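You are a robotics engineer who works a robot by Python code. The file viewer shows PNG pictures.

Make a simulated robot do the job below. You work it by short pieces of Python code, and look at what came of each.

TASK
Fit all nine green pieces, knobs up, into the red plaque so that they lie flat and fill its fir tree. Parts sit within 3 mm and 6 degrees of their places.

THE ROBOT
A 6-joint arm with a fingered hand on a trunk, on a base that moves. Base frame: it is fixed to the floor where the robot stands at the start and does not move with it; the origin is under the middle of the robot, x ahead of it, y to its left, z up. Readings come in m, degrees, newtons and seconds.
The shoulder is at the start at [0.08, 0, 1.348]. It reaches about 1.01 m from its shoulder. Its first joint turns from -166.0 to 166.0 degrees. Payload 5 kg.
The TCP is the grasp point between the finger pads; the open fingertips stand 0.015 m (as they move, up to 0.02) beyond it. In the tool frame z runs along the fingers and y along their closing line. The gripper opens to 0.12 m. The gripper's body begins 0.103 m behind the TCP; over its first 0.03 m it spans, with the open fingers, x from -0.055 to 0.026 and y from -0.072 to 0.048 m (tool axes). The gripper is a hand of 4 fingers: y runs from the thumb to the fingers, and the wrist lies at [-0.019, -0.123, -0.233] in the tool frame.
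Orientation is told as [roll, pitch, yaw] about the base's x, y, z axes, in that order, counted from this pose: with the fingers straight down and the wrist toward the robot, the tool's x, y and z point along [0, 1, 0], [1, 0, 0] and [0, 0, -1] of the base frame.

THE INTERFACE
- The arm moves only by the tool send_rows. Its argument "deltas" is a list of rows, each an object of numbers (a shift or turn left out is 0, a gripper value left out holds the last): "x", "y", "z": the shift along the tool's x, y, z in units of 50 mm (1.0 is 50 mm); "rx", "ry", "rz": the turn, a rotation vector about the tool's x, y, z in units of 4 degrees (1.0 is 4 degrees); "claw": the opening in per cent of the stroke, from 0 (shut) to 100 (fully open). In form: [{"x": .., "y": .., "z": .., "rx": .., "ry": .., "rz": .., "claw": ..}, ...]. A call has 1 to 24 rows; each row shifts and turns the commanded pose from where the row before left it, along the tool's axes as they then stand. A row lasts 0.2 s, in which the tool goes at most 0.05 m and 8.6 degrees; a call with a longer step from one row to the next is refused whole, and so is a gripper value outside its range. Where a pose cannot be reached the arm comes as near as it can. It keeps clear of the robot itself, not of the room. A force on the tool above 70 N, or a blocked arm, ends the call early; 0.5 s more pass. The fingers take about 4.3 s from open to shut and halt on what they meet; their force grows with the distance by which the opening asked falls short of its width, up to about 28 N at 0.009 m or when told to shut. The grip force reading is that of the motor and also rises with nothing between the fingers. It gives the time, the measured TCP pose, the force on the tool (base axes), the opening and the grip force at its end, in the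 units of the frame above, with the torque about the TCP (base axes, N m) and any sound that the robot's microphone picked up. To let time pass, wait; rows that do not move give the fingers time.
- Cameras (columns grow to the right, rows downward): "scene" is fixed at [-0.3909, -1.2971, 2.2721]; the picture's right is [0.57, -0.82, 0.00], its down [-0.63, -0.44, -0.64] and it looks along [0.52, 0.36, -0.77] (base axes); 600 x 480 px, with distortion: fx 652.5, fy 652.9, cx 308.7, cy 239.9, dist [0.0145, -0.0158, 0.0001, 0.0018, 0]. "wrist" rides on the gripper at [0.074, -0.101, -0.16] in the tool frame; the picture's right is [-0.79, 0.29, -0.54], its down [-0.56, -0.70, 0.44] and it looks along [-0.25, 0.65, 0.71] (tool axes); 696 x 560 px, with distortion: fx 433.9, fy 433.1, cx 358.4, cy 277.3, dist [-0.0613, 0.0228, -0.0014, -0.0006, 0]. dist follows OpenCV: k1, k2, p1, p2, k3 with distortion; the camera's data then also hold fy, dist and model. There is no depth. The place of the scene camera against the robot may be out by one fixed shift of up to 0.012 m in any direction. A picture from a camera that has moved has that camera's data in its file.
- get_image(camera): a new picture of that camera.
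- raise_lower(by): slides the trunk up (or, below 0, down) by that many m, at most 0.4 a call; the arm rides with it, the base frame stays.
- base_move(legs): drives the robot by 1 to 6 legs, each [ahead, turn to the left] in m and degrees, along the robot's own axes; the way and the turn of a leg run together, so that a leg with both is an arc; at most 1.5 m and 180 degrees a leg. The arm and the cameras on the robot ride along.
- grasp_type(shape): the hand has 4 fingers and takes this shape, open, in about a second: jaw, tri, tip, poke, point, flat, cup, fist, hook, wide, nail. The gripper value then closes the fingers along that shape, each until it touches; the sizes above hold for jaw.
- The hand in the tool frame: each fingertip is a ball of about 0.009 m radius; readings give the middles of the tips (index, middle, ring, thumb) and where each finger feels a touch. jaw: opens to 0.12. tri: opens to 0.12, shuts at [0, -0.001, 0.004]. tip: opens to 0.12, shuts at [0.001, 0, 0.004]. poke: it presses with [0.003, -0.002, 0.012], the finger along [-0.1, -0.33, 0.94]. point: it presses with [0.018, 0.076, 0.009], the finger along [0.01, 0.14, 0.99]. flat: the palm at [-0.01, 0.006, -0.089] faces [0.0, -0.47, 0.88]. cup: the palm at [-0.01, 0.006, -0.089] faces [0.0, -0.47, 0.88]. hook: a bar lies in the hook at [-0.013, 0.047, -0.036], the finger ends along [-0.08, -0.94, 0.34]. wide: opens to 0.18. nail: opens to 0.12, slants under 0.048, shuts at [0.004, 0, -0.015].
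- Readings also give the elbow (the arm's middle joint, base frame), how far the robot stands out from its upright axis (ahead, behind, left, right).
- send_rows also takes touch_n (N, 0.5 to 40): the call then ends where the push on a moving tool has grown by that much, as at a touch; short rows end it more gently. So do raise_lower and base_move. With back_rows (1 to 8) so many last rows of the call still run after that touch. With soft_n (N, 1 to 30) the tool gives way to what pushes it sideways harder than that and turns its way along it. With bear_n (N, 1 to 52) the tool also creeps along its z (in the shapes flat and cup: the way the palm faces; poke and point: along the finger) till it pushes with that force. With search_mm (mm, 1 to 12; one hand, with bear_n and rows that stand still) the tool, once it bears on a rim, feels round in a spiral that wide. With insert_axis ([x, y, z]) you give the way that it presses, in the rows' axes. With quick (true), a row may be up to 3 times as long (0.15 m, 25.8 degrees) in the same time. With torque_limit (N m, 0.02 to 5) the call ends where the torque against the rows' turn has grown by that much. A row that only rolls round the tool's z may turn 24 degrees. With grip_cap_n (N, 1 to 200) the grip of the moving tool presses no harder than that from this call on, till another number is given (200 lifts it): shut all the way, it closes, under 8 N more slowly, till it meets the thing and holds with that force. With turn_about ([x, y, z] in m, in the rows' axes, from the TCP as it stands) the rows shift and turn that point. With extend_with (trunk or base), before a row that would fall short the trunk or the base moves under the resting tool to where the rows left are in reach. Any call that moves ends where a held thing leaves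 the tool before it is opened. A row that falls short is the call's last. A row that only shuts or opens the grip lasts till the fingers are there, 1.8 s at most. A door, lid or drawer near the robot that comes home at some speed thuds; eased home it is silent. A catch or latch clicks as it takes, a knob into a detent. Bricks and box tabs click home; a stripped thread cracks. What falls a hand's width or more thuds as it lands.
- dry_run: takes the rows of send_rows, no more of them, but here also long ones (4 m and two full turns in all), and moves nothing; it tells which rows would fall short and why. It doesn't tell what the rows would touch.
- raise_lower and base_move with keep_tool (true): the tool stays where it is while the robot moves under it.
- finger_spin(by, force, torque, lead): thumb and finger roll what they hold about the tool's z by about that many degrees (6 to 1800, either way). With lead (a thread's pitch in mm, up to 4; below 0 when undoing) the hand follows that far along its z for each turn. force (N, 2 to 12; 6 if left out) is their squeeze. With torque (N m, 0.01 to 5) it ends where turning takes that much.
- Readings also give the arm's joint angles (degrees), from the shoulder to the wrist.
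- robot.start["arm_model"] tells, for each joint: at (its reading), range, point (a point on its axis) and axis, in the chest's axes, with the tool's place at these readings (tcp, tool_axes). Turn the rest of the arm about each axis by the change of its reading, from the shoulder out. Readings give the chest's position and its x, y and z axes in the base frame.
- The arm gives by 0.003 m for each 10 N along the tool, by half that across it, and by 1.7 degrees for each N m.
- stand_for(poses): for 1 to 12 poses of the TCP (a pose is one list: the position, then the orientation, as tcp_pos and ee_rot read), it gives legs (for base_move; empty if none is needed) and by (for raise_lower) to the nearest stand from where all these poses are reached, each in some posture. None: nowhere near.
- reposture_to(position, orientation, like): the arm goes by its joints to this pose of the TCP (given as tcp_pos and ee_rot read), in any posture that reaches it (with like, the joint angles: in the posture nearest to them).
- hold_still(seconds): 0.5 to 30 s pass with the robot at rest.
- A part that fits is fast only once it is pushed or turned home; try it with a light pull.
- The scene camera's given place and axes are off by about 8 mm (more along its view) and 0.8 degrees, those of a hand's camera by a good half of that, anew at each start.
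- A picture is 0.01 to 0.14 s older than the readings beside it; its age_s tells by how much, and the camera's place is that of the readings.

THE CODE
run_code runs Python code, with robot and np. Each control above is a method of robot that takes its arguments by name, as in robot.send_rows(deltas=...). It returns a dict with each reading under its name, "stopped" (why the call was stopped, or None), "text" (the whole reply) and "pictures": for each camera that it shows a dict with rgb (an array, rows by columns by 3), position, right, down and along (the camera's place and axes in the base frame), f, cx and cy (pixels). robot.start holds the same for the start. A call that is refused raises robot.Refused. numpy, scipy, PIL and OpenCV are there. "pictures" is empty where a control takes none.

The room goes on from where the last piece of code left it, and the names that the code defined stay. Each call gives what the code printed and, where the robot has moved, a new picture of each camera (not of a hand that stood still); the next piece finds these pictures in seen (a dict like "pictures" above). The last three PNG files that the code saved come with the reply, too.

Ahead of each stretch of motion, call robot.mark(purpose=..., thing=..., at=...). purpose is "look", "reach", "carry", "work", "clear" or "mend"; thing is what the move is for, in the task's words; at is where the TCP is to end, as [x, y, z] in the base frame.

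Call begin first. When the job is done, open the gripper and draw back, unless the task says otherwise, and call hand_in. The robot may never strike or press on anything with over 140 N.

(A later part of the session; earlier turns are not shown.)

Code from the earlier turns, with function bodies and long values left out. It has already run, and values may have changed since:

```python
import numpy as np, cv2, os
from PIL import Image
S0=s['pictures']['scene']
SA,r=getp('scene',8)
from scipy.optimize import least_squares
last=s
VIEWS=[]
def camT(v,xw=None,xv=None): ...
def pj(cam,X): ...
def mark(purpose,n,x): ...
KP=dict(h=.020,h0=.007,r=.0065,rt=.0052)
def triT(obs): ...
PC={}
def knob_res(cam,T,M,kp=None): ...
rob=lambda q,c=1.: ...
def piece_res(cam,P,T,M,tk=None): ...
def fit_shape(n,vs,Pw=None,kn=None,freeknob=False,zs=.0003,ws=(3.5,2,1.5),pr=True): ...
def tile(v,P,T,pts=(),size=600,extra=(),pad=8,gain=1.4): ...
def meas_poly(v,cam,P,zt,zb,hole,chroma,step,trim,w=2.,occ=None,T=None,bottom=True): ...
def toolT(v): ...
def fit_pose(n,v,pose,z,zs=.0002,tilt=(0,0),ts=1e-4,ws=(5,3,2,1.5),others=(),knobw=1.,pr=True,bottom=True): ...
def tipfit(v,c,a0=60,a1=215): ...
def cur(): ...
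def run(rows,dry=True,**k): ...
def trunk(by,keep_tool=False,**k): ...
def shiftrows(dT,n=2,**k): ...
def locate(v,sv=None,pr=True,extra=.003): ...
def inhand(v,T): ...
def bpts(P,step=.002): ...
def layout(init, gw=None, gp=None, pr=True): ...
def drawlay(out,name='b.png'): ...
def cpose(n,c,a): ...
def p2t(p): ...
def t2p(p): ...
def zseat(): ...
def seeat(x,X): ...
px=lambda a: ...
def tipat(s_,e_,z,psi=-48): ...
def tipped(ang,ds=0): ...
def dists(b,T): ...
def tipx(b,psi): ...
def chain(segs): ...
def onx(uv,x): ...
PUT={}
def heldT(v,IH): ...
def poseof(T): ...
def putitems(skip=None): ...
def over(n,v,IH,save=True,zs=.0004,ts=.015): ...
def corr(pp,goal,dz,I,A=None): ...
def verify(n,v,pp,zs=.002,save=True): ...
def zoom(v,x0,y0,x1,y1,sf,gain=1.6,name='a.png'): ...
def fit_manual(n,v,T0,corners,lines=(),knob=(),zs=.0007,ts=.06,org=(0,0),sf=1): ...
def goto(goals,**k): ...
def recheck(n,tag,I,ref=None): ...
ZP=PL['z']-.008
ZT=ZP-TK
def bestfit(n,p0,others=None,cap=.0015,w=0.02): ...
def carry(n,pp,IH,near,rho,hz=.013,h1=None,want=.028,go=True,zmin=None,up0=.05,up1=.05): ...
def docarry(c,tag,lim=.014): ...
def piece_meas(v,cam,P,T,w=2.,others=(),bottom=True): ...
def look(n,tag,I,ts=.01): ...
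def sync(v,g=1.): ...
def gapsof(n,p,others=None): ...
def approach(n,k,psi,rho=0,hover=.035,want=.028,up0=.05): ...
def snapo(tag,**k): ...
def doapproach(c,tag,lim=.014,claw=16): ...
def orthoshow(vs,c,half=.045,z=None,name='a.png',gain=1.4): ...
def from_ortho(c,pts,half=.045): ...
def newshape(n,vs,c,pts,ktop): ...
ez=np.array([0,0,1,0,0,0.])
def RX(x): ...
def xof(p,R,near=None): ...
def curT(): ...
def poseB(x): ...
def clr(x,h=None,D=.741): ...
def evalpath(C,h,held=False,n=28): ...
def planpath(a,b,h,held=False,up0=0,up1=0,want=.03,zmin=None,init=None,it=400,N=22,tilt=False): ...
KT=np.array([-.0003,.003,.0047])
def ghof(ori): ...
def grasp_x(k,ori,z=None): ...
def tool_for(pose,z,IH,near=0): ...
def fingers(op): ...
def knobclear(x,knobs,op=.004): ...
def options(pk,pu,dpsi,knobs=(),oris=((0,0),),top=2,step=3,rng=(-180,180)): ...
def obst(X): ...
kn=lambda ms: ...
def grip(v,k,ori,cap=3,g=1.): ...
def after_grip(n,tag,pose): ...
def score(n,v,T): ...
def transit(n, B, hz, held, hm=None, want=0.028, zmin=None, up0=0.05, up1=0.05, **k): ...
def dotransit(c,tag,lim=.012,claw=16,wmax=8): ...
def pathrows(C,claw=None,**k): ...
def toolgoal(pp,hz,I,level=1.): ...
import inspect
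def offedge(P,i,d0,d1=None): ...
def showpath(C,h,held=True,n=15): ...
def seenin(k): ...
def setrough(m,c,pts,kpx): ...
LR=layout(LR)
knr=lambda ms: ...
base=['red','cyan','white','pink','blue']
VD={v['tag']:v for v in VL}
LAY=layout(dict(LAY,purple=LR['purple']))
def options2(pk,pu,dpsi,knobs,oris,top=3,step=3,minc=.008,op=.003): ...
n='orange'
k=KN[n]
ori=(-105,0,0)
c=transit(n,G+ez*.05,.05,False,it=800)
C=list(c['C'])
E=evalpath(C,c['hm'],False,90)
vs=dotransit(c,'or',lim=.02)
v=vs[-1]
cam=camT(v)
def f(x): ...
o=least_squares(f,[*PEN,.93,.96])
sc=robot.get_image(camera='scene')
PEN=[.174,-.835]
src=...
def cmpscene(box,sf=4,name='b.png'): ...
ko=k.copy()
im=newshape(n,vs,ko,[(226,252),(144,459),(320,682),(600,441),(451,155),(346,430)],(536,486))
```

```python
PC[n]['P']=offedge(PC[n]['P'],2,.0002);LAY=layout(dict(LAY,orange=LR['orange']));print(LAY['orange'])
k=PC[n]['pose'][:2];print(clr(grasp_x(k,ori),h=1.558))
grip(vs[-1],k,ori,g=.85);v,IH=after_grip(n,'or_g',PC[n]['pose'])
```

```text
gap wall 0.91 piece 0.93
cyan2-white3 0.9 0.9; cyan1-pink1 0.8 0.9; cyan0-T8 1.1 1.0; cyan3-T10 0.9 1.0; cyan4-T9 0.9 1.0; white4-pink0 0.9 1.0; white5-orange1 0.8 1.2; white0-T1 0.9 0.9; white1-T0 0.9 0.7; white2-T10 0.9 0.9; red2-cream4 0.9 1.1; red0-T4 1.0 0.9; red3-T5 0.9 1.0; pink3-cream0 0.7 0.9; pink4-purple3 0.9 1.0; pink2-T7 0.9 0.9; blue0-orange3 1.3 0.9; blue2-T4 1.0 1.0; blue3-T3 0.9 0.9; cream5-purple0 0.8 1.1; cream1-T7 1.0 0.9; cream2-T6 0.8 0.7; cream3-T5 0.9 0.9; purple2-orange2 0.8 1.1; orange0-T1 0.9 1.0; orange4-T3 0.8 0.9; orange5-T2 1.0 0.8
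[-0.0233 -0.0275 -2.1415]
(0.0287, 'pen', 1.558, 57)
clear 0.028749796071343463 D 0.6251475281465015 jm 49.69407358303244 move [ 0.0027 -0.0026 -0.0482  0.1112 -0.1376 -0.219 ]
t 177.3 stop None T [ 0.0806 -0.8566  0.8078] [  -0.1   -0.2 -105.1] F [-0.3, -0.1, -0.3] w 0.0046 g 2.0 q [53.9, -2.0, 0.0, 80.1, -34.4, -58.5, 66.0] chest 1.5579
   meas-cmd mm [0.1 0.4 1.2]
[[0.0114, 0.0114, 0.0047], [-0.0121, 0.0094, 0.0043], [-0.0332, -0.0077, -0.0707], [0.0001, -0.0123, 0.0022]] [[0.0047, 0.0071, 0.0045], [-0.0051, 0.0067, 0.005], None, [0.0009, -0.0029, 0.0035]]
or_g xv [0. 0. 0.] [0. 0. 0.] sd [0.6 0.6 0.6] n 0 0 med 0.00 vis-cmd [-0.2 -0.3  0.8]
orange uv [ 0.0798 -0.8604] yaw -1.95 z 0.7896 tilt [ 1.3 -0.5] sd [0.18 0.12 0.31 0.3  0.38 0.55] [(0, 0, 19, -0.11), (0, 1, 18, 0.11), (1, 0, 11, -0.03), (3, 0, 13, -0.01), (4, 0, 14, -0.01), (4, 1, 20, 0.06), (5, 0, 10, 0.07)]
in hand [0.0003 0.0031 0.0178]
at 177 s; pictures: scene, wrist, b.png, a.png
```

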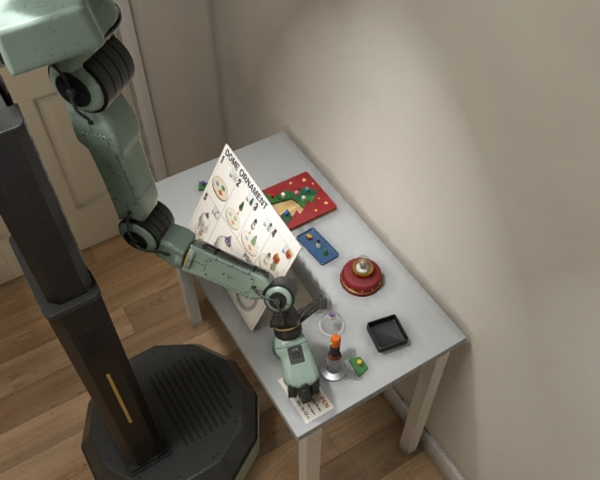

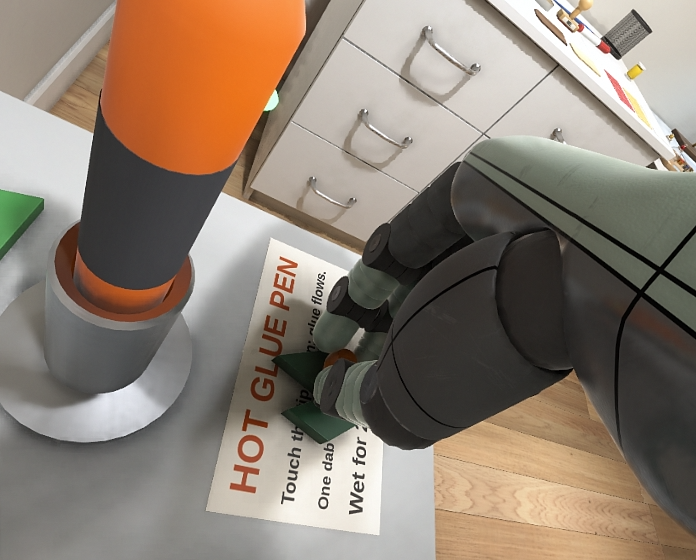

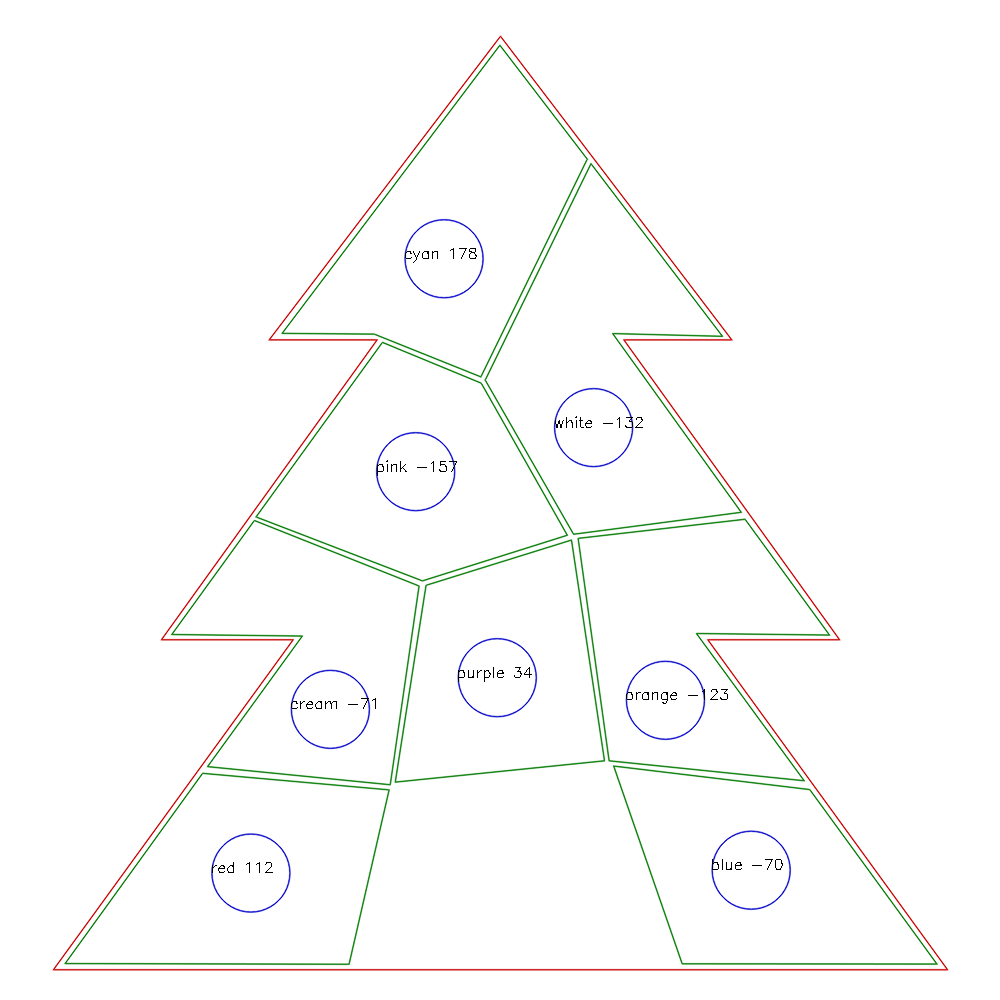

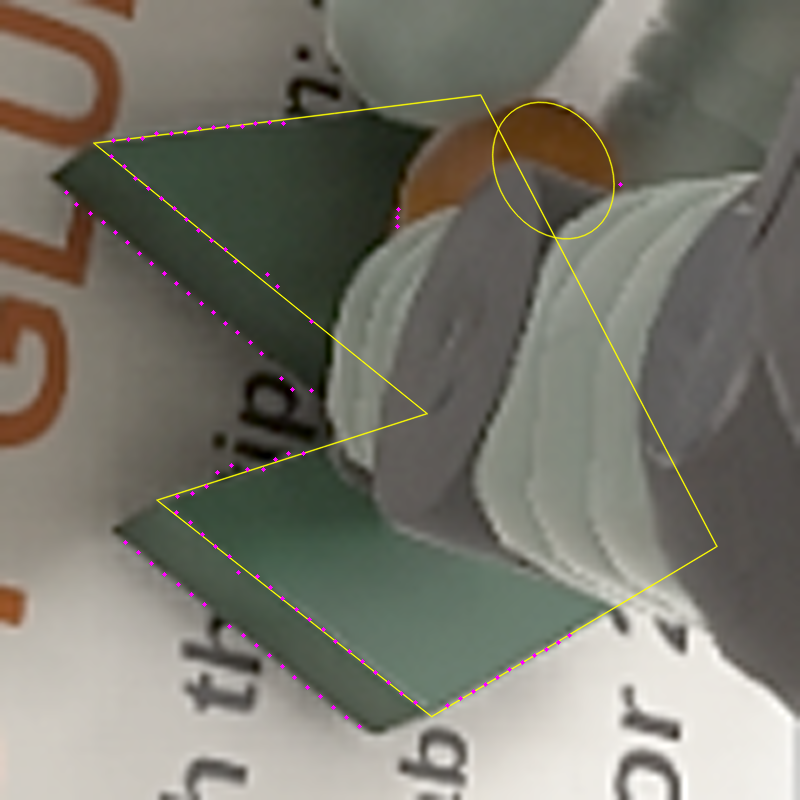

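```python
sync(v,.5);IN=bestfit(n,LAY[n]+[.0003,.001,0])
c=transit(n,tool_for(p2t(IN),zseat()+.013,IH,134),.013,True,it=1000,up0=.08);showpath(c['C'],c['hm'],n=21)
```

```text
orange best gap 1.45 shift [0.01 0.47] turn 0.9 {'T6': 1.45, 'T7': 1.45, 'T8': 1.84, 'white': 1.45, 'pink': 1.82, 'blue': 1.85}
[  0.3594  -0.3329   0.8298 135.3555  -0.1104  -1.5717] h 1.5579 -> 1.5579 -> 1.4988853116343108 (0.0296, 'wall', 1.499, 19) (0.0304, 'wall', 1.499, 15)
path: clear 25 mm (at 0.59), joint margin 15, Dmax 0.7328, zmax 0.980, q7 jump 4
[[   0.08    -0.857    0.807 -105.033    0.017   -0.114]
 [   0.081   -0.841    0.859  -96.081    0.014   -0.156]
 [   0.093   -0.806    0.918  -74.112    0.004   -0.268]
 [   0.126   -0.765    0.962  -45.02    -0.01    -0.431]
 [   0.181   -0.721    0.98   -12.779   -0.028   -0.63 ]
 [   0.251   -0.671    0.97    20.556   -0.047   -0.853]
 [   0.322   -0.605    0.938   54.848   -0.068   -1.088]
 [   0.368   -0.501    0.903   91.881   -0.089   -1.329]
 [   0.359   -0.333    0.889  135.356   -0.11    -1.572]] 34
[   0.08    -0.857    0.807 -105.033    0.017   -0.114] [ 54.  -2.   0.  80. -34. -58.  66.] 29 pen 57 77 pen
[   0.08    -0.854    0.825 -103.471    0.017   -0.121] [ 54.  -3.   0.  84. -33. -60.  62.] 41 pen 55 77 pen
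[  0.08   -0.847   0.848 -99.135   0.015  -0.141] [ 55.  -6.   0.  91. -30. -61.  55.] 55 pen 54 75 pen
[  0.082  -0.835   0.871 -92.512   0.012  -0.173] [ 55.  -9.   0.  97. -26. -61.  46.] 58 pen 50 73 pen
[  0.086  -0.822   0.895 -84.041   0.008  -0.216] [ 56. -11.   0. 104. -20. -61.  34.] 54 pen 43 74 pen
[  0.093  -0.806   0.918 -74.112   0.004  -0.268] [ 58. -13.   0. 110. -13. -61.  21.] 37 pen 37 72 pen
[  0.103  -0.79    0.938 -63.064  -0.001  -0.328] [ 59. -15.   0. 114.  -4. -62.   7.] 26 pen 33 70 pen
[  0.117  -0.773   0.955 -51.189  -0.007  -0.395] [ 60. -15.   0. 117.   5. -65.  -8.] 31 pen 30 70 pen
[  0.135  -0.756   0.968 -38.73   -0.014  -0.469] [ 60. -14.   0. 118.  13. -69. -21.] 37 pen 29 75 pen
[  0.156  -0.739   0.976 -25.878  -0.021  -0.547] [ 59. -12.   0. 118.  20. -74. -32.] 52 pen 29 86 pen
[  0.181  -0.721   0.98  -12.779  -0.028  -0.63 ] [ 57.  -9.   0. 116.  25. -79. -42.] 63 card 31 82 card
[ 0.208 -0.702  0.979  0.475 -0.036 -0.717] [ 55.  -6.   0. 113.  30. -83. -51.] 48 card 32 64 card
[ 0.236 -0.682  0.974 13.836 -0.043 -0.807] [ 51.  -2.   0. 108.  33. -87. -59.] 36 card 28 55 card
[ 0.266 -0.66   0.965 27.308 -0.051 -0.899] [ 46.   3.   0. 101.  36. -90. -67.] 26 card 25 67 card
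[ 0.295 -0.634  0.953 40.945 -0.06  -0.993] [ 41.   7.   0.  93.  37. -93. -76.] 39 card 22 81 music
[ 0.322 -0.605  0.938 54.848 -0.068 -1.088] [ 36.  12.   0.  85.  38. -95. -85.] 31 card 20 62 music
[ 0.345 -0.569  0.923 69.168 -0.076 -1.184] [ 30.  17.   0.  75.  38. -96. -95.] 29 card 19 64 music
[ 0.362 -0.526  0.909 84.105 -0.085 -1.28 ] [  24.   22.    0.   65.   37.  -98. -105.] 52 card 17 88 music
[ 0.372 -0.473  0.897 99.908 -0.093 -1.377] [  16.   27.    0.   55.   35.  -98. -115.] 65 card 17 124 music
[  0.372  -0.41    0.89  116.876  -0.102  -1.475] [   8.   32.    0.   45.   32.  -99. -124.] 45 wall 16 148 card
[  0.359  -0.333   0.889 135.356  -0.11   -1.572] [  -3.   36.    0.   37.   29. -100. -133.] 30 wall 15 134 card
at 177 s; pictures: none, as the robot has not moved
```

```python
vs=dotransit(c,'orc',lim=.02);pp,z,I=over(n,vs[-1],IH,ts=.04)
```

```text
t 182.5 stop None T [ 0.3449 -0.5684  0.9258] [ 0.  -1.4 69.3] F [0.3, 0.1, 0.3] w 0.0048 g 2.8 q [30.2, 17.1, 0.0, 75.3, 38.3, -96.8, -94.8] chest 1.5579
   meas-cmd mm [0.1 0.4 2.4]
t 185.1 stop None T [ 0.3562 -0.3355  0.8896] [ -0.3  -1.6 135.5] F [0.0, 0.0, 0.6] w 0.0039 g 3.0 q [-2.8, 35.3, 0.0, 39.3, 28.8, -100.8, -132.5] chest 1.5579
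   meas-cmd mm [-3.2 -2.6  0.7]
t 186.4 stop None T [ 0.356  -0.3335  0.8309] [ -0.3  -1.7 135.6] F [0.2, -0.4, 0.2] w 0.0034 g 2.7 q [-2.8, 35.2, 0.0, 39.6, 28.9, -101.0, -132.4] chest 1.4969
   meas-cmd mm [-3.4 -0.6  1.1]
[[0.0122, 0.0105, 0.0048], [-0.0119, 0.0107, 0.0051], [-0.0336, -0.0067, -0.0724], [-0.0009, -0.0113, 0.0044]] [[0.0048, 0.0075, 0.0052], [-0.0058, 0.0062, 0.005], None, [0.0002, -0.0045, 0.0037]]
orc_2 xv [-0.04  0.06 -0.07] [-0.28  0.16  0.54] sd [0.13 0.06 0.16] n 111 1 med 0.16 vis-cmd [-2.8 -1.5  1.2]
orange uv [ 0.3539 -0.3323] yaw -118.76 z 0.8137 tilt [-1.   1.6] sd [0.08 0.24 0.39 0.32 0.7  0.54] [(0, 0, 19, -0.06), (0, 1, 19, 0.16), (1, 0, 11, -0.04), (3, 0, 12, 0.19), (4, 0, 17, -0.08), (4, 1, 19, -0.03), (5, 0, 9, -0.06)]
in plaque [-25.741  -27.6059] yaw -119.03 height 14.5 gaps {'T6': -0.71, 'T7': -0.83, 'T8': 2.06, 'white': 3.61, 'blue': -1.03} | slip [ 0.14 -0.2  -0.26] [-0.3  2.2 -2.5]
at 186 s; pictures: scene, wrist, a.png
```

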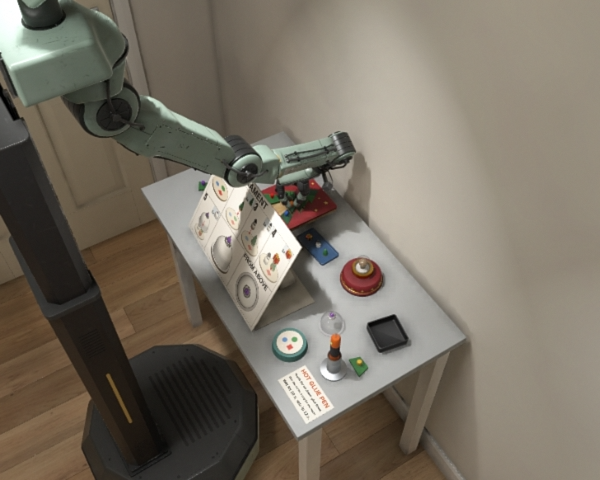

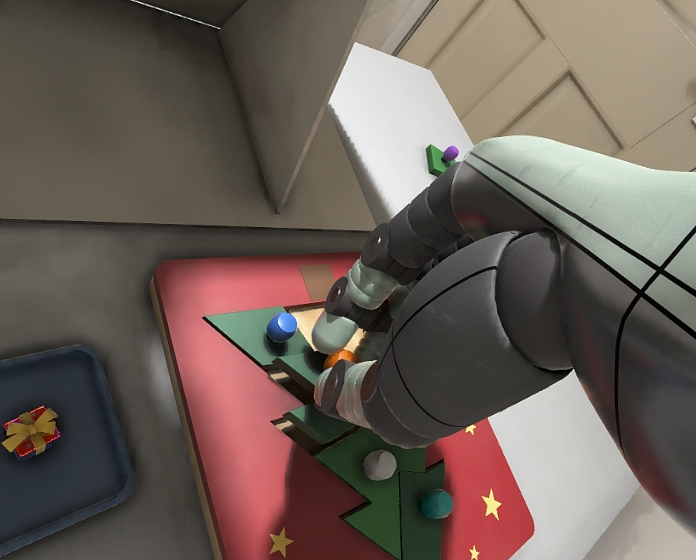

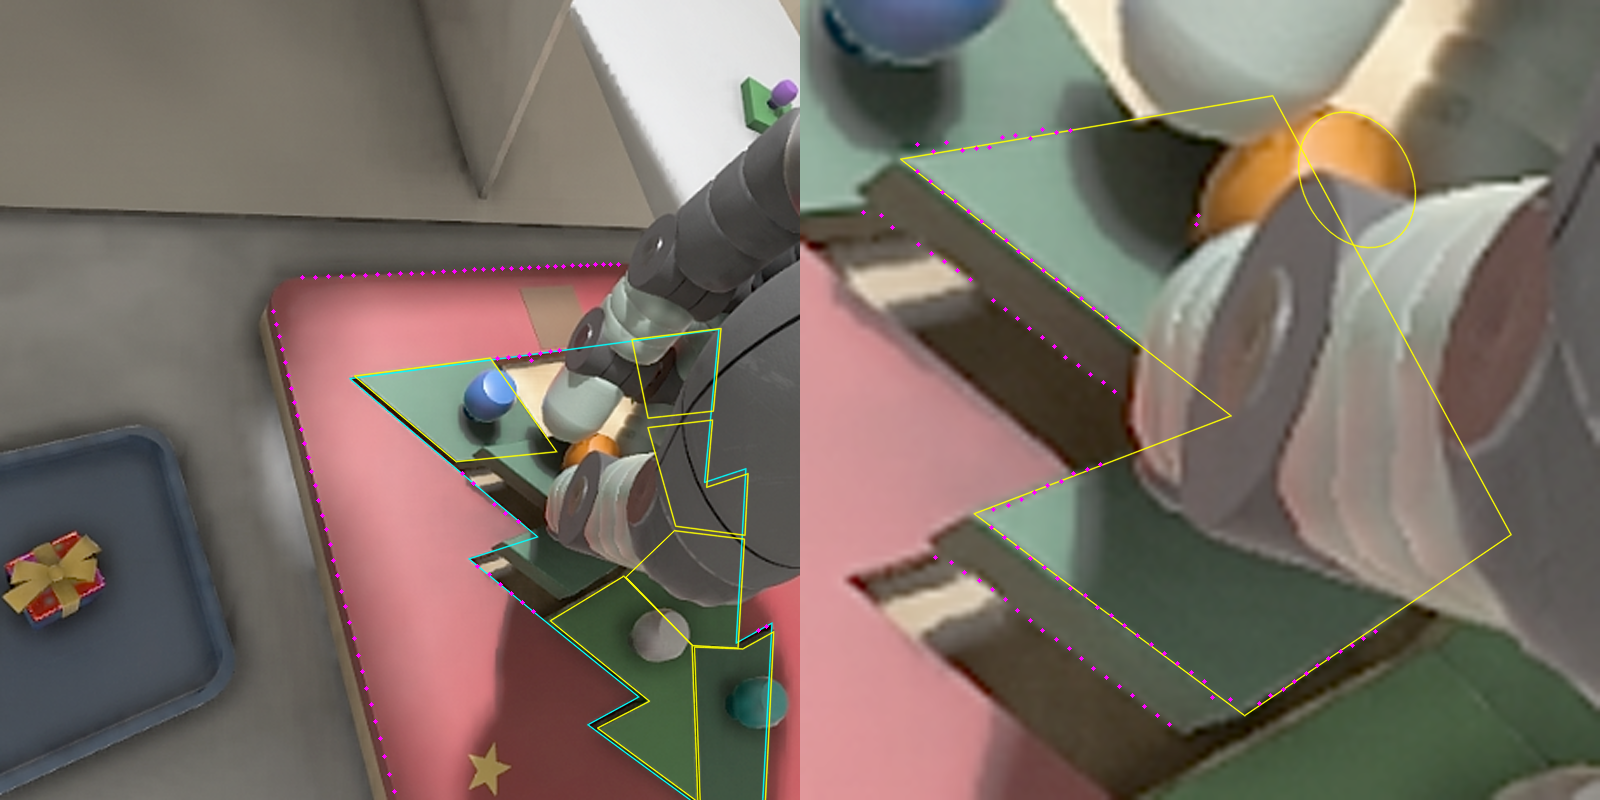

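```python
sync(vs[-1],.85)
goto([(toolgoal(IN,.0095,I,.7),.003)],touch_n=3)
v,pp,z,I=look(n,'or_a',I,.03)
```

```text
t 187.5 stop None T [ 0.3585 -0.3326  0.8252] [ -1.3  -1.4 132.8] F [0.5, -0.5, 0.9] w 0.0034 g 3.1 q [-2.3, 33.9, 0.0, 41.2, 30.2, -99.4, -130.9] chest 1.4969
   meas-cmd mm [-0.4  0.5 -0.9]
[[0.0058, 0.0071, 0.0048], [-0.0049, 0.0064, 0.0044], None, [0.0, -0.0039, 0.0039]]
or_a xv [-0.02  0.04 -0.02] [ 0.8  -0.01  0.1 ] sd [0.12 0.06 0.14] n 120 2 med 0.13 vis-cmd [-0.8  0.2 -0.5]
orange uv [ 0.3558 -0.3304] yaw -122.00 z 0.8081 tilt [-0.4  1.8] sd [0.09 0.17 0.33 0.19 0.62 0.51] [(0, 0, 19, -0.05), (0, 1, 19, 0.05), (1, 0, 11, -0.23), (3, 0, 12, -0.38), (4, 0, 17, -0.07), (4, 1, 21, 0.03), (5, 0, 9, -0.04)]
in plaque [-23.9136 -25.721 ] yaw -122.26 height 9.0 gaps {'T6': 2.43, 'T7': 0.38, 'T8': 2.69, 'white': 2.25, 'pink': 2.57, 'blue': 0.94} | slip [0.01 0.16 0.07] [-0.6  0.8  0.5]
at 188 s; pictures: scene, wrist, a.png
```

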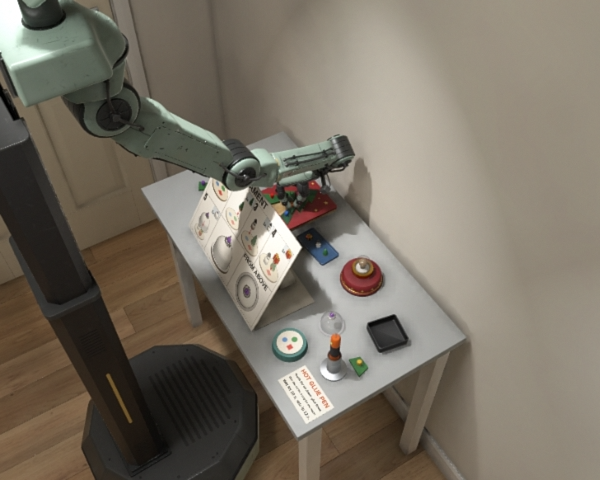

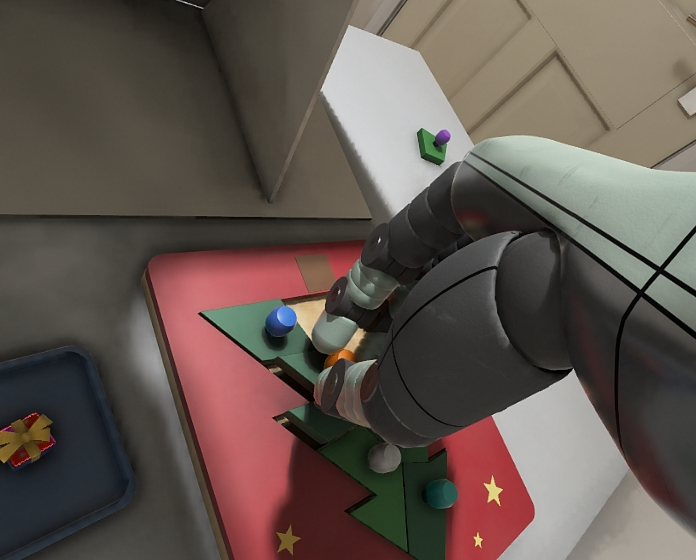

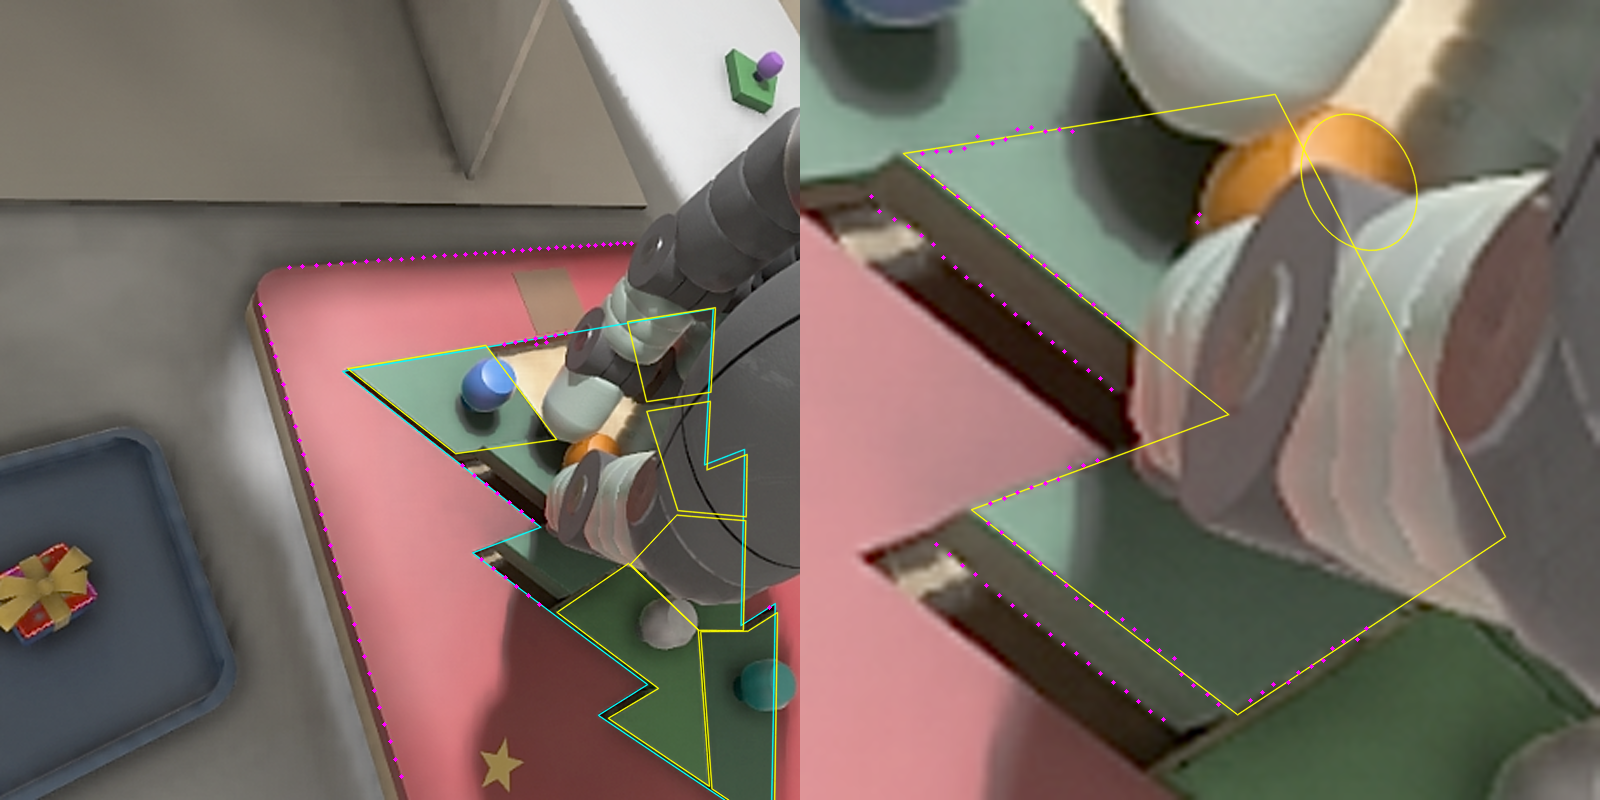

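```python
sync(v,.7)
goto([(toolgoal(IN,.0075,I,.7),.003),(toolgoal(IN,.0025,I,.7),.003),(toolgoal(LAY[n]+[0,-.0004,0],.0005,I,.7),.003)],touch_n=3)
v,pp,z,I2=look(n,'or_b',I,.03)
```

```text
t 189.6 stop None T [ 0.3597 -0.3346  0.8174] [ -2.4  -1.  132.6] F [-0.3, -0.6, 0.8] w 0.0034 g 3.6 q [-1.9, 33.4, 0.0, 40.9, 30.2, -97.7, -132.1] chest 1.4969
   meas-cmd mm [1.3 0.6 0.2]
[[0.0045, 0.0067, 0.0051], [-0.0053, 0.0066, 0.0034], None, [-0.0006, -0.0029, 0.0039]]
or_b xv [-0.01  0.01 -0.03] [ 0.25  0.87 -0.56] sd [0.12 0.06 0.14] n 110 2 med 0.16 vis-cmd [ 0.6 -0.1  0.1]
orange uv [ 0.3566 -0.3349] yaw -123.94 z 0.8000 tilt [-0.3 -2.2] sd [0.1  0.24 0.43 0.19 0.94 0.63] [(0, 0, 19, -0.0), (0, 1, 4, -0.59), (1, 0, 12, 0.48), (3, 0, 15, 0.31), (4, 0, 19, 0.05), (4, 1, 2, -0.12), (5, 0, 11, 0.6)]
in plaque [-23.1338 -30.2887] yaw -124.21 height 0.8 gaps {'T6': -1.5, 'T7': -1.43, 'T8': -1.75, 'white': 1.69, 'blue': 2.08} | slip [ 1.83 -1.43 -0.31] [ 1.9 -2.1  1.5]
at 190 s; pictures: scene, wrist, a.png
```

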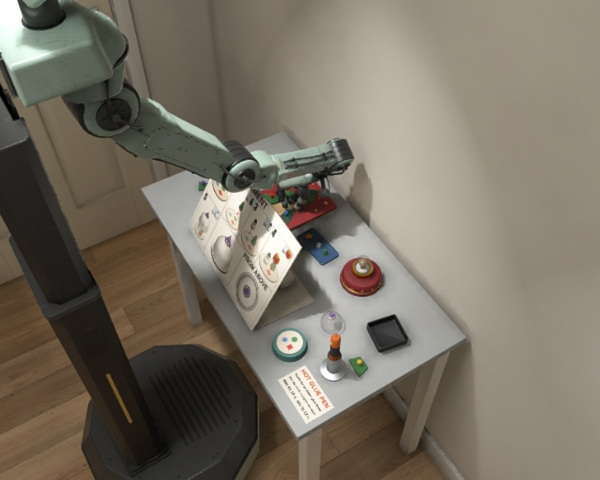

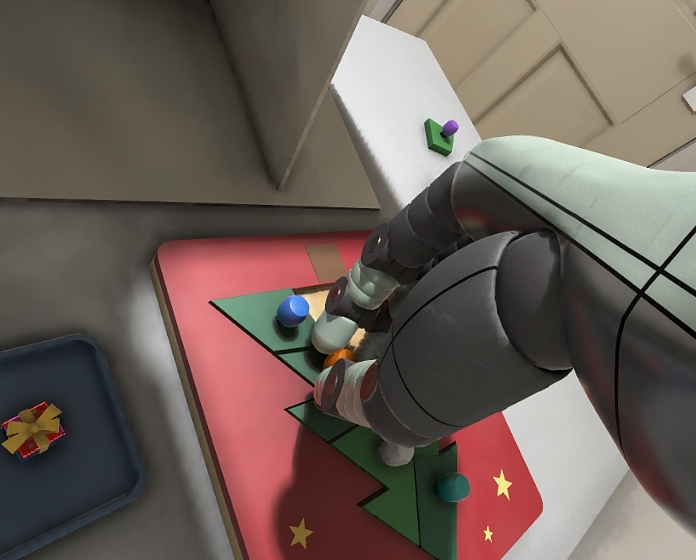

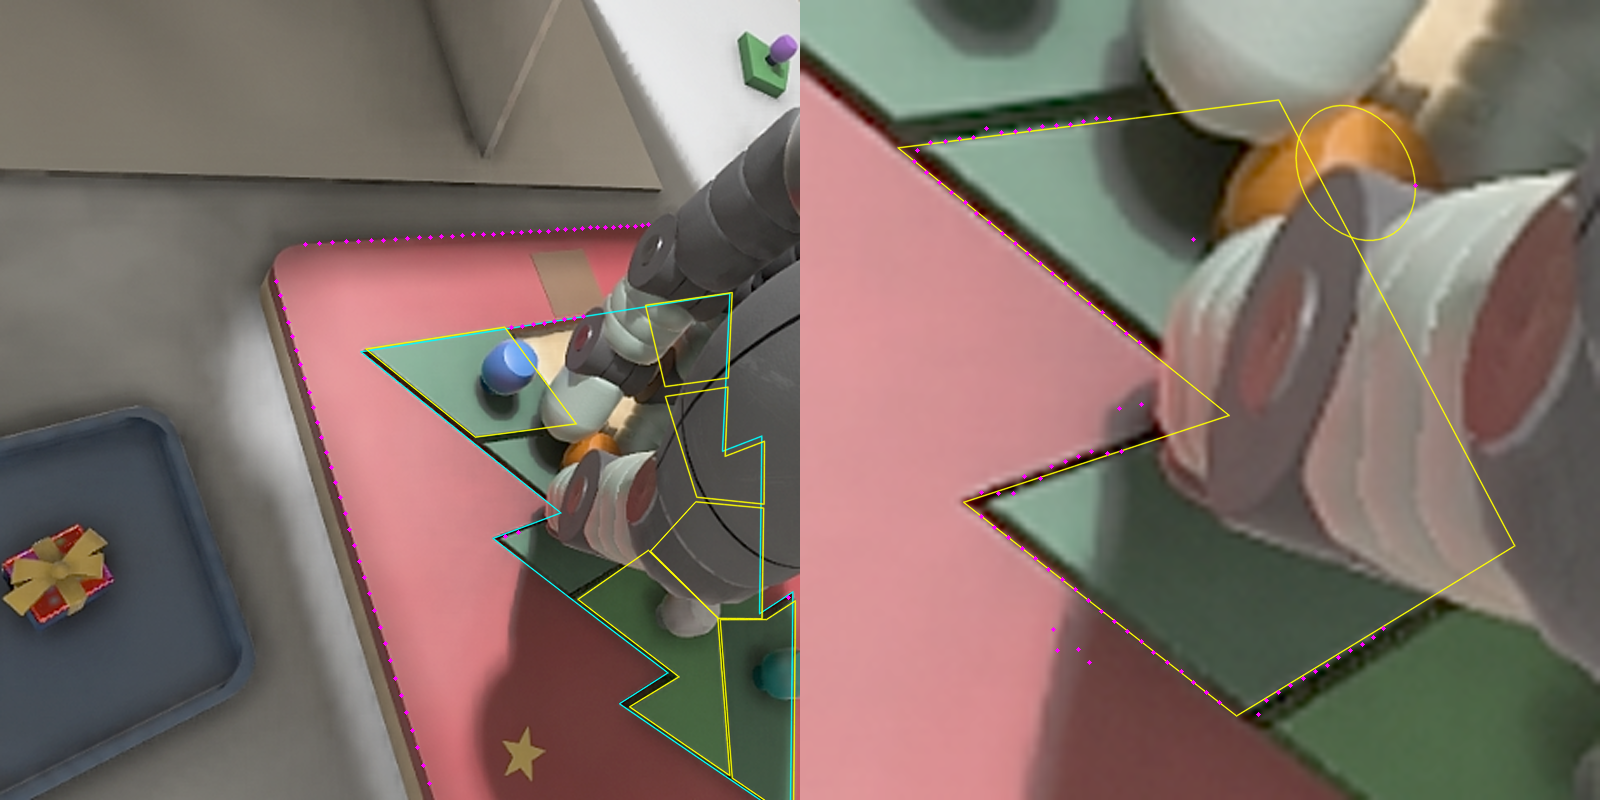

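```python
p_,z_,tl_=poseof(heldT(v,I));pp=t2p(p_);print(pp,(z_-zseat())*1000,gapsof(n,pp),knobclear(curT(),knr(base+['cream'])))
mark('clear',n,curT()+ez*.05);run([dict(claw=9)],dry=False);PUT[n]=pp;print(last['fingertips'],last.get('touch'))
LR.update(LAY)
options2(PC['purple']['pose'][:2],p2t(LAY['purple'])[:2],34.6,knr(base+['cream','orange']),[(r,p) for r in(6,9,12) for p in(6,9,12)],top=3,step=2)
```

```text
[-0.0227 -0.028  -2.139 ] 0.6138592564742806 {'T6': 0.03, 'T7': 1.43, 'T8': 0.16, 'white': 1.3, 'pink': 2.41, 'blue': 2.36} 0.004510487633759639
t 190.9 stop None T [ 0.3596 -0.3348  0.8172] [ -2.4  -0.9 132.6] F [0.2, -0.6, 0.9] w 0.0106 g 0.0 q [-1.9, 33.4, 0.0, 40.9, 30.2, -97.7, -132.1] chest 1.4969
   meas-cmd mm [1.2 0.4 0. ]
[[0.0124, 0.0142, 0.0055], [-0.0126, 0.0147, 0.0045], [-0.0332, -0.008, -0.0695], [-0.0013, -0.0142, 0.0029]] None
(-3.2, 10, (6, 6), 36, 71, (0.0181, 'card', 1.555, 65), (0.0095, 'card', 1.555, 46), 14, -74)
(-3.5, 12, (6, 6), 38, 73, (0.0156, 'card', 1.555, 65), (0.0122, 'card', 1.555, 45), 11, -76)
(-3.7, 12, (6, 6), 40, 75, (0.0123, 'card', 1.555, 65), (0.0139, 'card', 1.555, 44), 8, -78)
(-1.9, 13, (6, 9), 34, 69, (0.0165, 'card', 1.555, 63), (0.0127, 'card', 1.555, 46), 16, -70)
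(-2.1, 10, (6, 9), 32, 67, (0.0197, 'card', 1.555, 63), (0.0105, 'card', 1.555, 46), 20, -68)
(-2.1, 13, (6, 9), 36, 71, (0.0133, 'card', 1.555, 63), (0.0151, 'card', 1.555, 45), 13, -72)
(-0.2, 12, (6, 12), 156, 191, (0.0116, 'card', 1.555, 31), (0.0531, 'card', 1.525, 4), -115, -168)
(0.2, 10, (6, 12), 154, 189, (0.0101, 'card', 1.555, 31), (0.054, 'card', 1.523, 6), -113, -166)
(0.7, 9, (6, 12), 152, 187, (0.0086, 'card', 1.555, 31), (0.055, 'card', 1.522, 7), -112, -165)
(0.4, 15, (9, 6), 154, 189, (0.0154, 'card', 1.542, 29), (0.0326, 'card', 1.472, 7), -116, -165)
(0.8, 12, (9, 6), 152, 187, (0.012, 'card', 1.545, 29), (0.0323, 'card', 1.47, 9), -115, -163)
(-0.1, 19, (9, 6), 156, 191, (0.0189, 'card', 1.539, 28), (0.0329, 'card', 1.474, 6), -117, -166)
(0.7, 14, (9, 9), 152, 187, (0.0138, 'card', 1.554, 29), (0.043, 'card', 1.494, 9), -114, -163)
(0.3, 16, (9, 9), 154, 189, (0.0164, 'card', 1.552, 29), (0.0436, 'card', 1.495, 8), -115, -164)
(1.2, 12, (9, 9), 150, 185, (0.0115, 'card', 1.555, 30), (0.0425, 'card', 1.492, 11), -112, -161)
(1.1, 17, (9, 12), 150, 185, (0.0166, 'card', 1.555, 32), (0.0534, 'card', 1.514, 11), -110, -161)
(1.6, 15, (9, 12), 148, 183, (0.0152, 'card', 1.555, 32), (0.0528, 'card', 1.512, 13), -108, -159)
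(0.6, 18, (9, 12), 152, 187, (0.0181, 'card', 1.555, 32), (0.0541, 'card', 1.516, 10), -111, -162)
(1.3, 19, (12, 6), 150, 185, (0.019, 'card', 1.531, 28), (0.0273, 'card', 1.461, 9), -111, -159)
(1.8, 16, (12, 6), 148, 183, (0.0158, 'card', 1.534, 29), (0.0271, 'card', 1.459, 9), -110, -158)
(0.9, 22, (12, 6), 152, 187, (0.0222, 'card', 1.529, 27), (0.0276, 'card', 1.463, 9), -112, -161)
(1.7, 19, (12, 9), 148, 183, (0.0191, 'card', 1.543, 29), (0.037, 'card', 1.482, 13), -109, -158)
(2.2, 17, (12, 9), 146, 181, (0.0169, 'card', 1.545, 29), (0.0366, 'card', 1.48, 13), -107, -156)
(1.2, 22, (12, 9), 150, 185, (0.0215, 'card', 1.54, 29), (0.0376, 'card', 1.484, 13), -110, -159)
(2.4, 21, (12, 12), 144, 179, (0.0214, 'card', 1.554, 29), (0.0462, 'card', 1.5, 17), -105, -154)
(2.0, 23, (12, 12), 146, 181, (0.0228, 'card', 1.552, 29), (0.0469, 'card', 1.502, 16), -106, -156)
(1.9, 20, (12, 12), 142, 177, (0.0201, 'card', 1.555, 30), (0.0456, 'card', 1.498, 17), -103, -152)
at 191 s; pictures: scene, wrist
```

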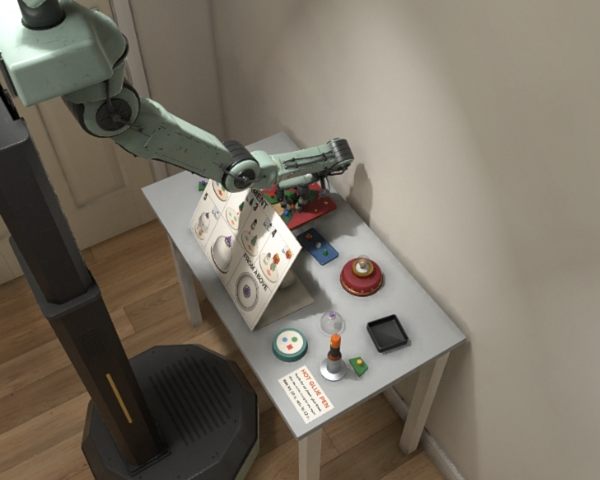

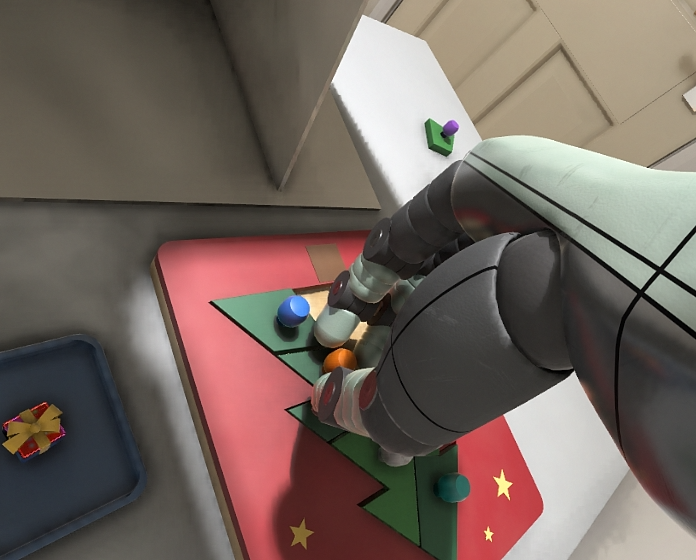

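```python
n='purple';k=PC[n]['pose'][:2];ori=(148.5,12,9);G=grasp_x(k,ori);print(ghof(ori))
c=transit(n,G+ez*.04,.04,False,hm=1.543,it=800);showpath(c['C'],c['hm'],n=15)
```

```text
0.01415669475577721
[  0.1757  -0.0959   0.8489 148.5     12.       9.    ] h 1.4969 -> 1.543 -> 1.543 (0.0197, 'card', 1.543, 28) (0.0197, 'card', 1.543, 20)
path: clear 20 mm (at 1.00), joint margin 11, Dmax 0.7262, zmax 0.895, q7 jump 1
[[  0.358  -0.335   0.863 132.316  -2.578  -0.983]
 [  0.334  -0.307   0.873 134.06   -0.149   0.68 ]
 [  0.308  -0.249   0.883 139.311   2.262   2.332]
 [  0.281  -0.185   0.891 145.136   4.615   3.943]
 [  0.252  -0.131   0.895 149.578   6.837   5.464]
 [  0.225  -0.098   0.893 151.655   8.829   6.828]
 [  0.2    -0.087   0.885 151.36   10.462   7.947]
 [  0.183  -0.09    0.871 149.661  11.581   8.713]
 [  0.176  -0.096   0.849 148.5    12.      9.   ]] 13
[  0.358  -0.335   0.863 132.316  -2.578  -0.983] [  -2.   33.    0.   42.   30.  -98. -132.] 44 wall 17 124 card
[  0.345  -0.324   0.869 132.678  -1.19   -0.032] [  -4.   30.    0.   48.   30. -100. -128.] 53 card 15 113 card
[  0.331  -0.3     0.875 134.674   0.197   0.917] [  -7.   28.    0.   53.   29. -102. -125.] 51 card 13 101 card
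[  0.316  -0.267   0.88  137.642   1.577   1.862] [ -12.   28.    0.   55.   29. -103. -122.] 47 card 12 88 card
[  0.301  -0.23    0.886 141.02    2.943   2.798] [ -17.   28.    0.   55.   28. -104. -119.] 30 card 11 75 card
[  0.285  -0.193   0.89  144.353   4.285   3.717] [ -22.   29.    0.   55.   27. -104. -117.] 37 card 11 64 card
[  0.269  -0.16    0.893 147.289   5.588   4.609] [ -27.   30.    0.   53.   26. -103. -115.] 56 card 12 67 toad
[  0.252  -0.131   0.895 149.578   6.837   5.464] [ -31.   31.    0.   51.   26. -102. -113.] 64 toad 13 68 toad
[  0.236  -0.11    0.895 151.078   8.011   6.268] [ -35.   32.    0.   50.   25. -102. -111.] 58 card 13 71 toad
[  0.221  -0.095   0.892 151.746   9.088   7.006] [ -38.   33.    0.   49.   25. -101. -109.] 53 card 14 78 toad
[  0.207  -0.088   0.888 151.649  10.041   7.658] [ -39.   32.    0.   49.   24. -100. -108.] 49 card 15 84 toad
[  0.194  -0.087   0.882 150.951  10.842   8.207] [ -41.   31.    0.   50.   24. -100. -106.] 42 card 15 87 toad
[  0.185  -0.089   0.873 149.926  11.46    8.63 ] [ -41.   30.    0.   51.   24.  -99. -104.] 33 card 16 82 toad
[  0.178  -0.094   0.862 148.95   11.858   8.903] [ -41.   29.    0.   50.   24.  -98. -104.] 24 card 17 76 toad
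[  0.176  -0.096   0.849 148.5    12.      9.   ] [ -41.   29.    0.   47.   24.  -95. -104.] 20 card 20 67 toad
at 191 s; pictures: none, as the robot has not moved
```

```python
print(KP)
def tiph(ori,gh=None):
    R=RX(np.r_[0,0,0,ori]);return [round(1000*((gh or ghof(ori))+(R@(np.array(t)-KT))[2]),1) for t in([.0115,.0103,.0049],[-.0115,.010,.0044],[0,-.0125,.003])]
for o in((0,0,0),(0,-2,7),(0,-6,3),(0,12,9),(0,12,6),(0,-12,0),(0,-12,6),(0,-12,12)): print(o,tiph(o))
zoom(VD['pk_f'],440,90,520,170,10)
```

```text
{'h': 0.017, 'h0': 0.004, 'r': 0.0065, 'rt': 0.0049}
(0, 0, 0) [np.float64(12.0), np.float64(12.5), np.float64(13.9)]
(0, -2, 7) [np.float64(11.7), np.float64(13.0), np.float64(16.7)]
(0, -6, 3) [np.float64(11.7), np.float64(14.6), np.float64(15.9)]
(0, 12, 9) [np.float64(15.3), np.float64(11.0), np.float64(18.2)]
(0, 12, 6) [np.float64(15.3), np.float64(11.0), np.float64(17.1)]
(0, -12, 0) [np.float64(11.7), np.float64(17.0), np.float64(15.9)]
(0, -12, 6) [np.float64(11.7), np.float64(17.0), np.float64(18.3)]
(0, -12, 12) [np.float64(11.7), np.float64(17.1), np.float64(20.6)]
at 191 s; pictures: a.png
```

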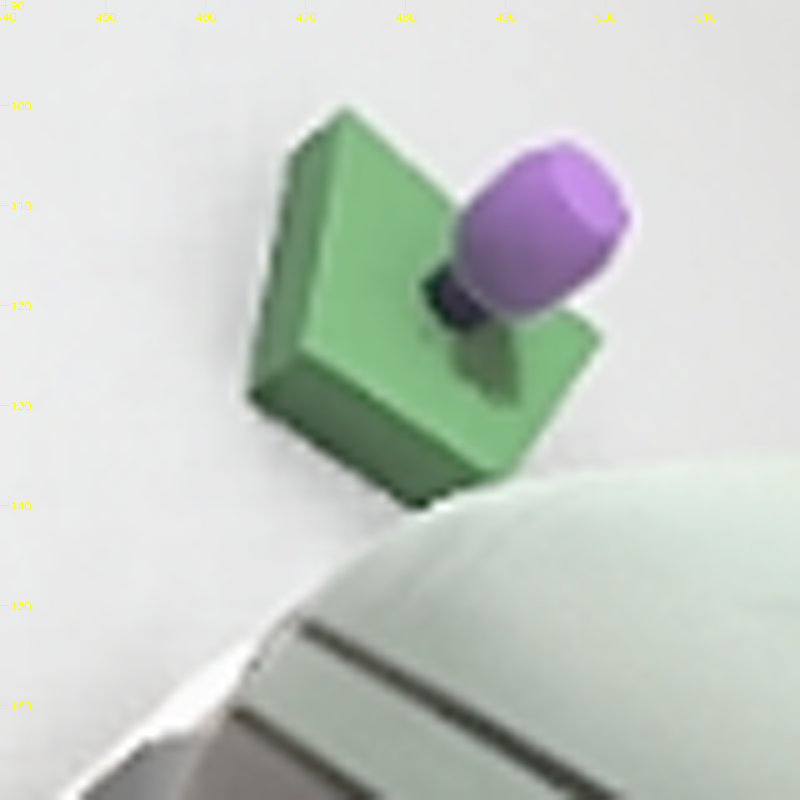

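```python
def ghof(ori):
    R=RX(np.r_[0,0,0,ori]);low=min((R@(np.array(t)-KT))[2] for t in([.0115,.0103,.0049],[-.0115,.010,.0044],[0,-.0125,.003]));return max(.0122,.0103-low)
ori=(150,12,6);G=grasp_x(k,ori);print(tiph(ori))
c=transit(n,G+ez*.035,.035,False,hm=1.533,it=800)
if c['E'][:,0].min()>.017:
    vs=dotransit(c,'pu');VL=list(VIEWS.values()) if isinstance(VIEWS,dict) else VIEWS;VD={v['tag']:v for v in VL}
    Image.fromarray(verify('orange',VD['pu_0'],PUT['orange'])).save('b.png')
    x,T,im=fit_pose(n,vs[-1],PC[n]['pose'],ZP);Image.fromarray(im).save('a.png')
```

```text
[np.float64(14.6), np.float64(10.3), np.float64(16.4)]
[  0.1759  -0.096    0.8427 150.      12.       6.    ] h 1.4969 -> 1.533 -> 1.533 (0.019, 'card', 1.533, 27) (0.019, 'card', 1.533, 19)
path: clear 19 mm (at 1.00), joint margin 6, Dmax 0.7262, zmax 0.935, q7 jump 2
[[  0.358  -0.335   0.853 132.316  -2.578  -0.983]
 [  0.332  -0.291   0.887 133.305  -0.149   0.181]
 [  0.32   -0.233   0.915 139.017   2.262   1.336]
 [  0.308  -0.177   0.931 145.763   4.615   2.463]
 [  0.288  -0.133   0.934 151.059   6.837   3.527]
 [  0.259  -0.105   0.923 153.617   8.829   4.481]
 [  0.224  -0.093   0.9   153.35   10.462   5.264]
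 [  0.191  -0.093   0.871 151.373  11.581   5.799]
 [  0.176  -0.096   0.843 150.     12.      6.   ]] 15
t 192.0 stop None T [ 0.359  -0.336   0.8534] [ -2.4  -1.  132.5] F [1.0, 1.4, -0.2] w 0.0111 g 0.1 q [-1.8, 33.2, 0.0, 41.5, 30.2, -98.1, -131.9] chest 1.532
   meas-cmd mm [ 0.6 -0.8  0.1]
pu_0 xv [-0.03  0.03 -0.06] [ 0.69  0.24 -0.62] sd [0.15 0.07 0.16] n 119 2 med 0.14 vis-cmd [ 0.5 -0.9 -0.5]
t 195.2 stop None T [ 0.1761 -0.0978  0.842 ] [ 12.3   6.  151.2] F [0.1, -0.6, -0.5] w 0.019 g 0.1 q [-40.2, 30.2, 0.0, 45.5, 25.6, -96.6, -106.5] chest 1.5321
   meas-cmd mm [ 0.2 -1.8 -0.7]
pu_1 xv [0. 0. 0.] [0. 0. 0.] sd [0.6 0.6 0.6] n 0 0 med 0.00 vis-cmd [ 0.4 -0.4 -0.2]
[[0.0112, 0.0175, 0.0048], [-0.0122, 0.0181, 0.0045], [-0.0332, -0.0074, -0.0659], [0.0003, -0.0201, 0.0033]] None
pu_0 xv [-0.03  0.03 -0.06] [ 0.69  0.24 -0.62] sd [0.15 0.07 0.16] n 119 2 med 0.14 vis-cmd [ 183.  -240.1   10.2]
orange uv [ 0.3563 -0.3342] yaw -122.96 z 0.7992 tilt [-0. -0.] sd [0.06 0.08 0.21 0.1  0.01 0.01] [(0, 0, 18, -0.08), (1, 0, 12, 0.82), (3, 0, 27, 0.0), (4, 0, 24, 0.1), (5, 0, 18, 1.03)]
orange sits at [-23.4348 -29.5868] yaw -123.23 {'T6': -0.73, 'T7': 0.04, 'T8': -0.72, 'white': 2.08, 'pink': 4.28, 'blue': 1.93} vs nominal [-0.1 -2.1] -0.5
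purple uv [ 0.1735 -0.0938] yaw -0.15 z 0.7897 tilt [-0. -0.] sd [0.09 0.09 0.29 0.19 0.01 0.01] [(1, 0, 24, -0.07), (2, 1, 31, -0.03), (3, 0, 9, -0.09), (3, 1, 10, 0.16)]
at 195 s; pictures: scene, wrist, b.png, a.png
```

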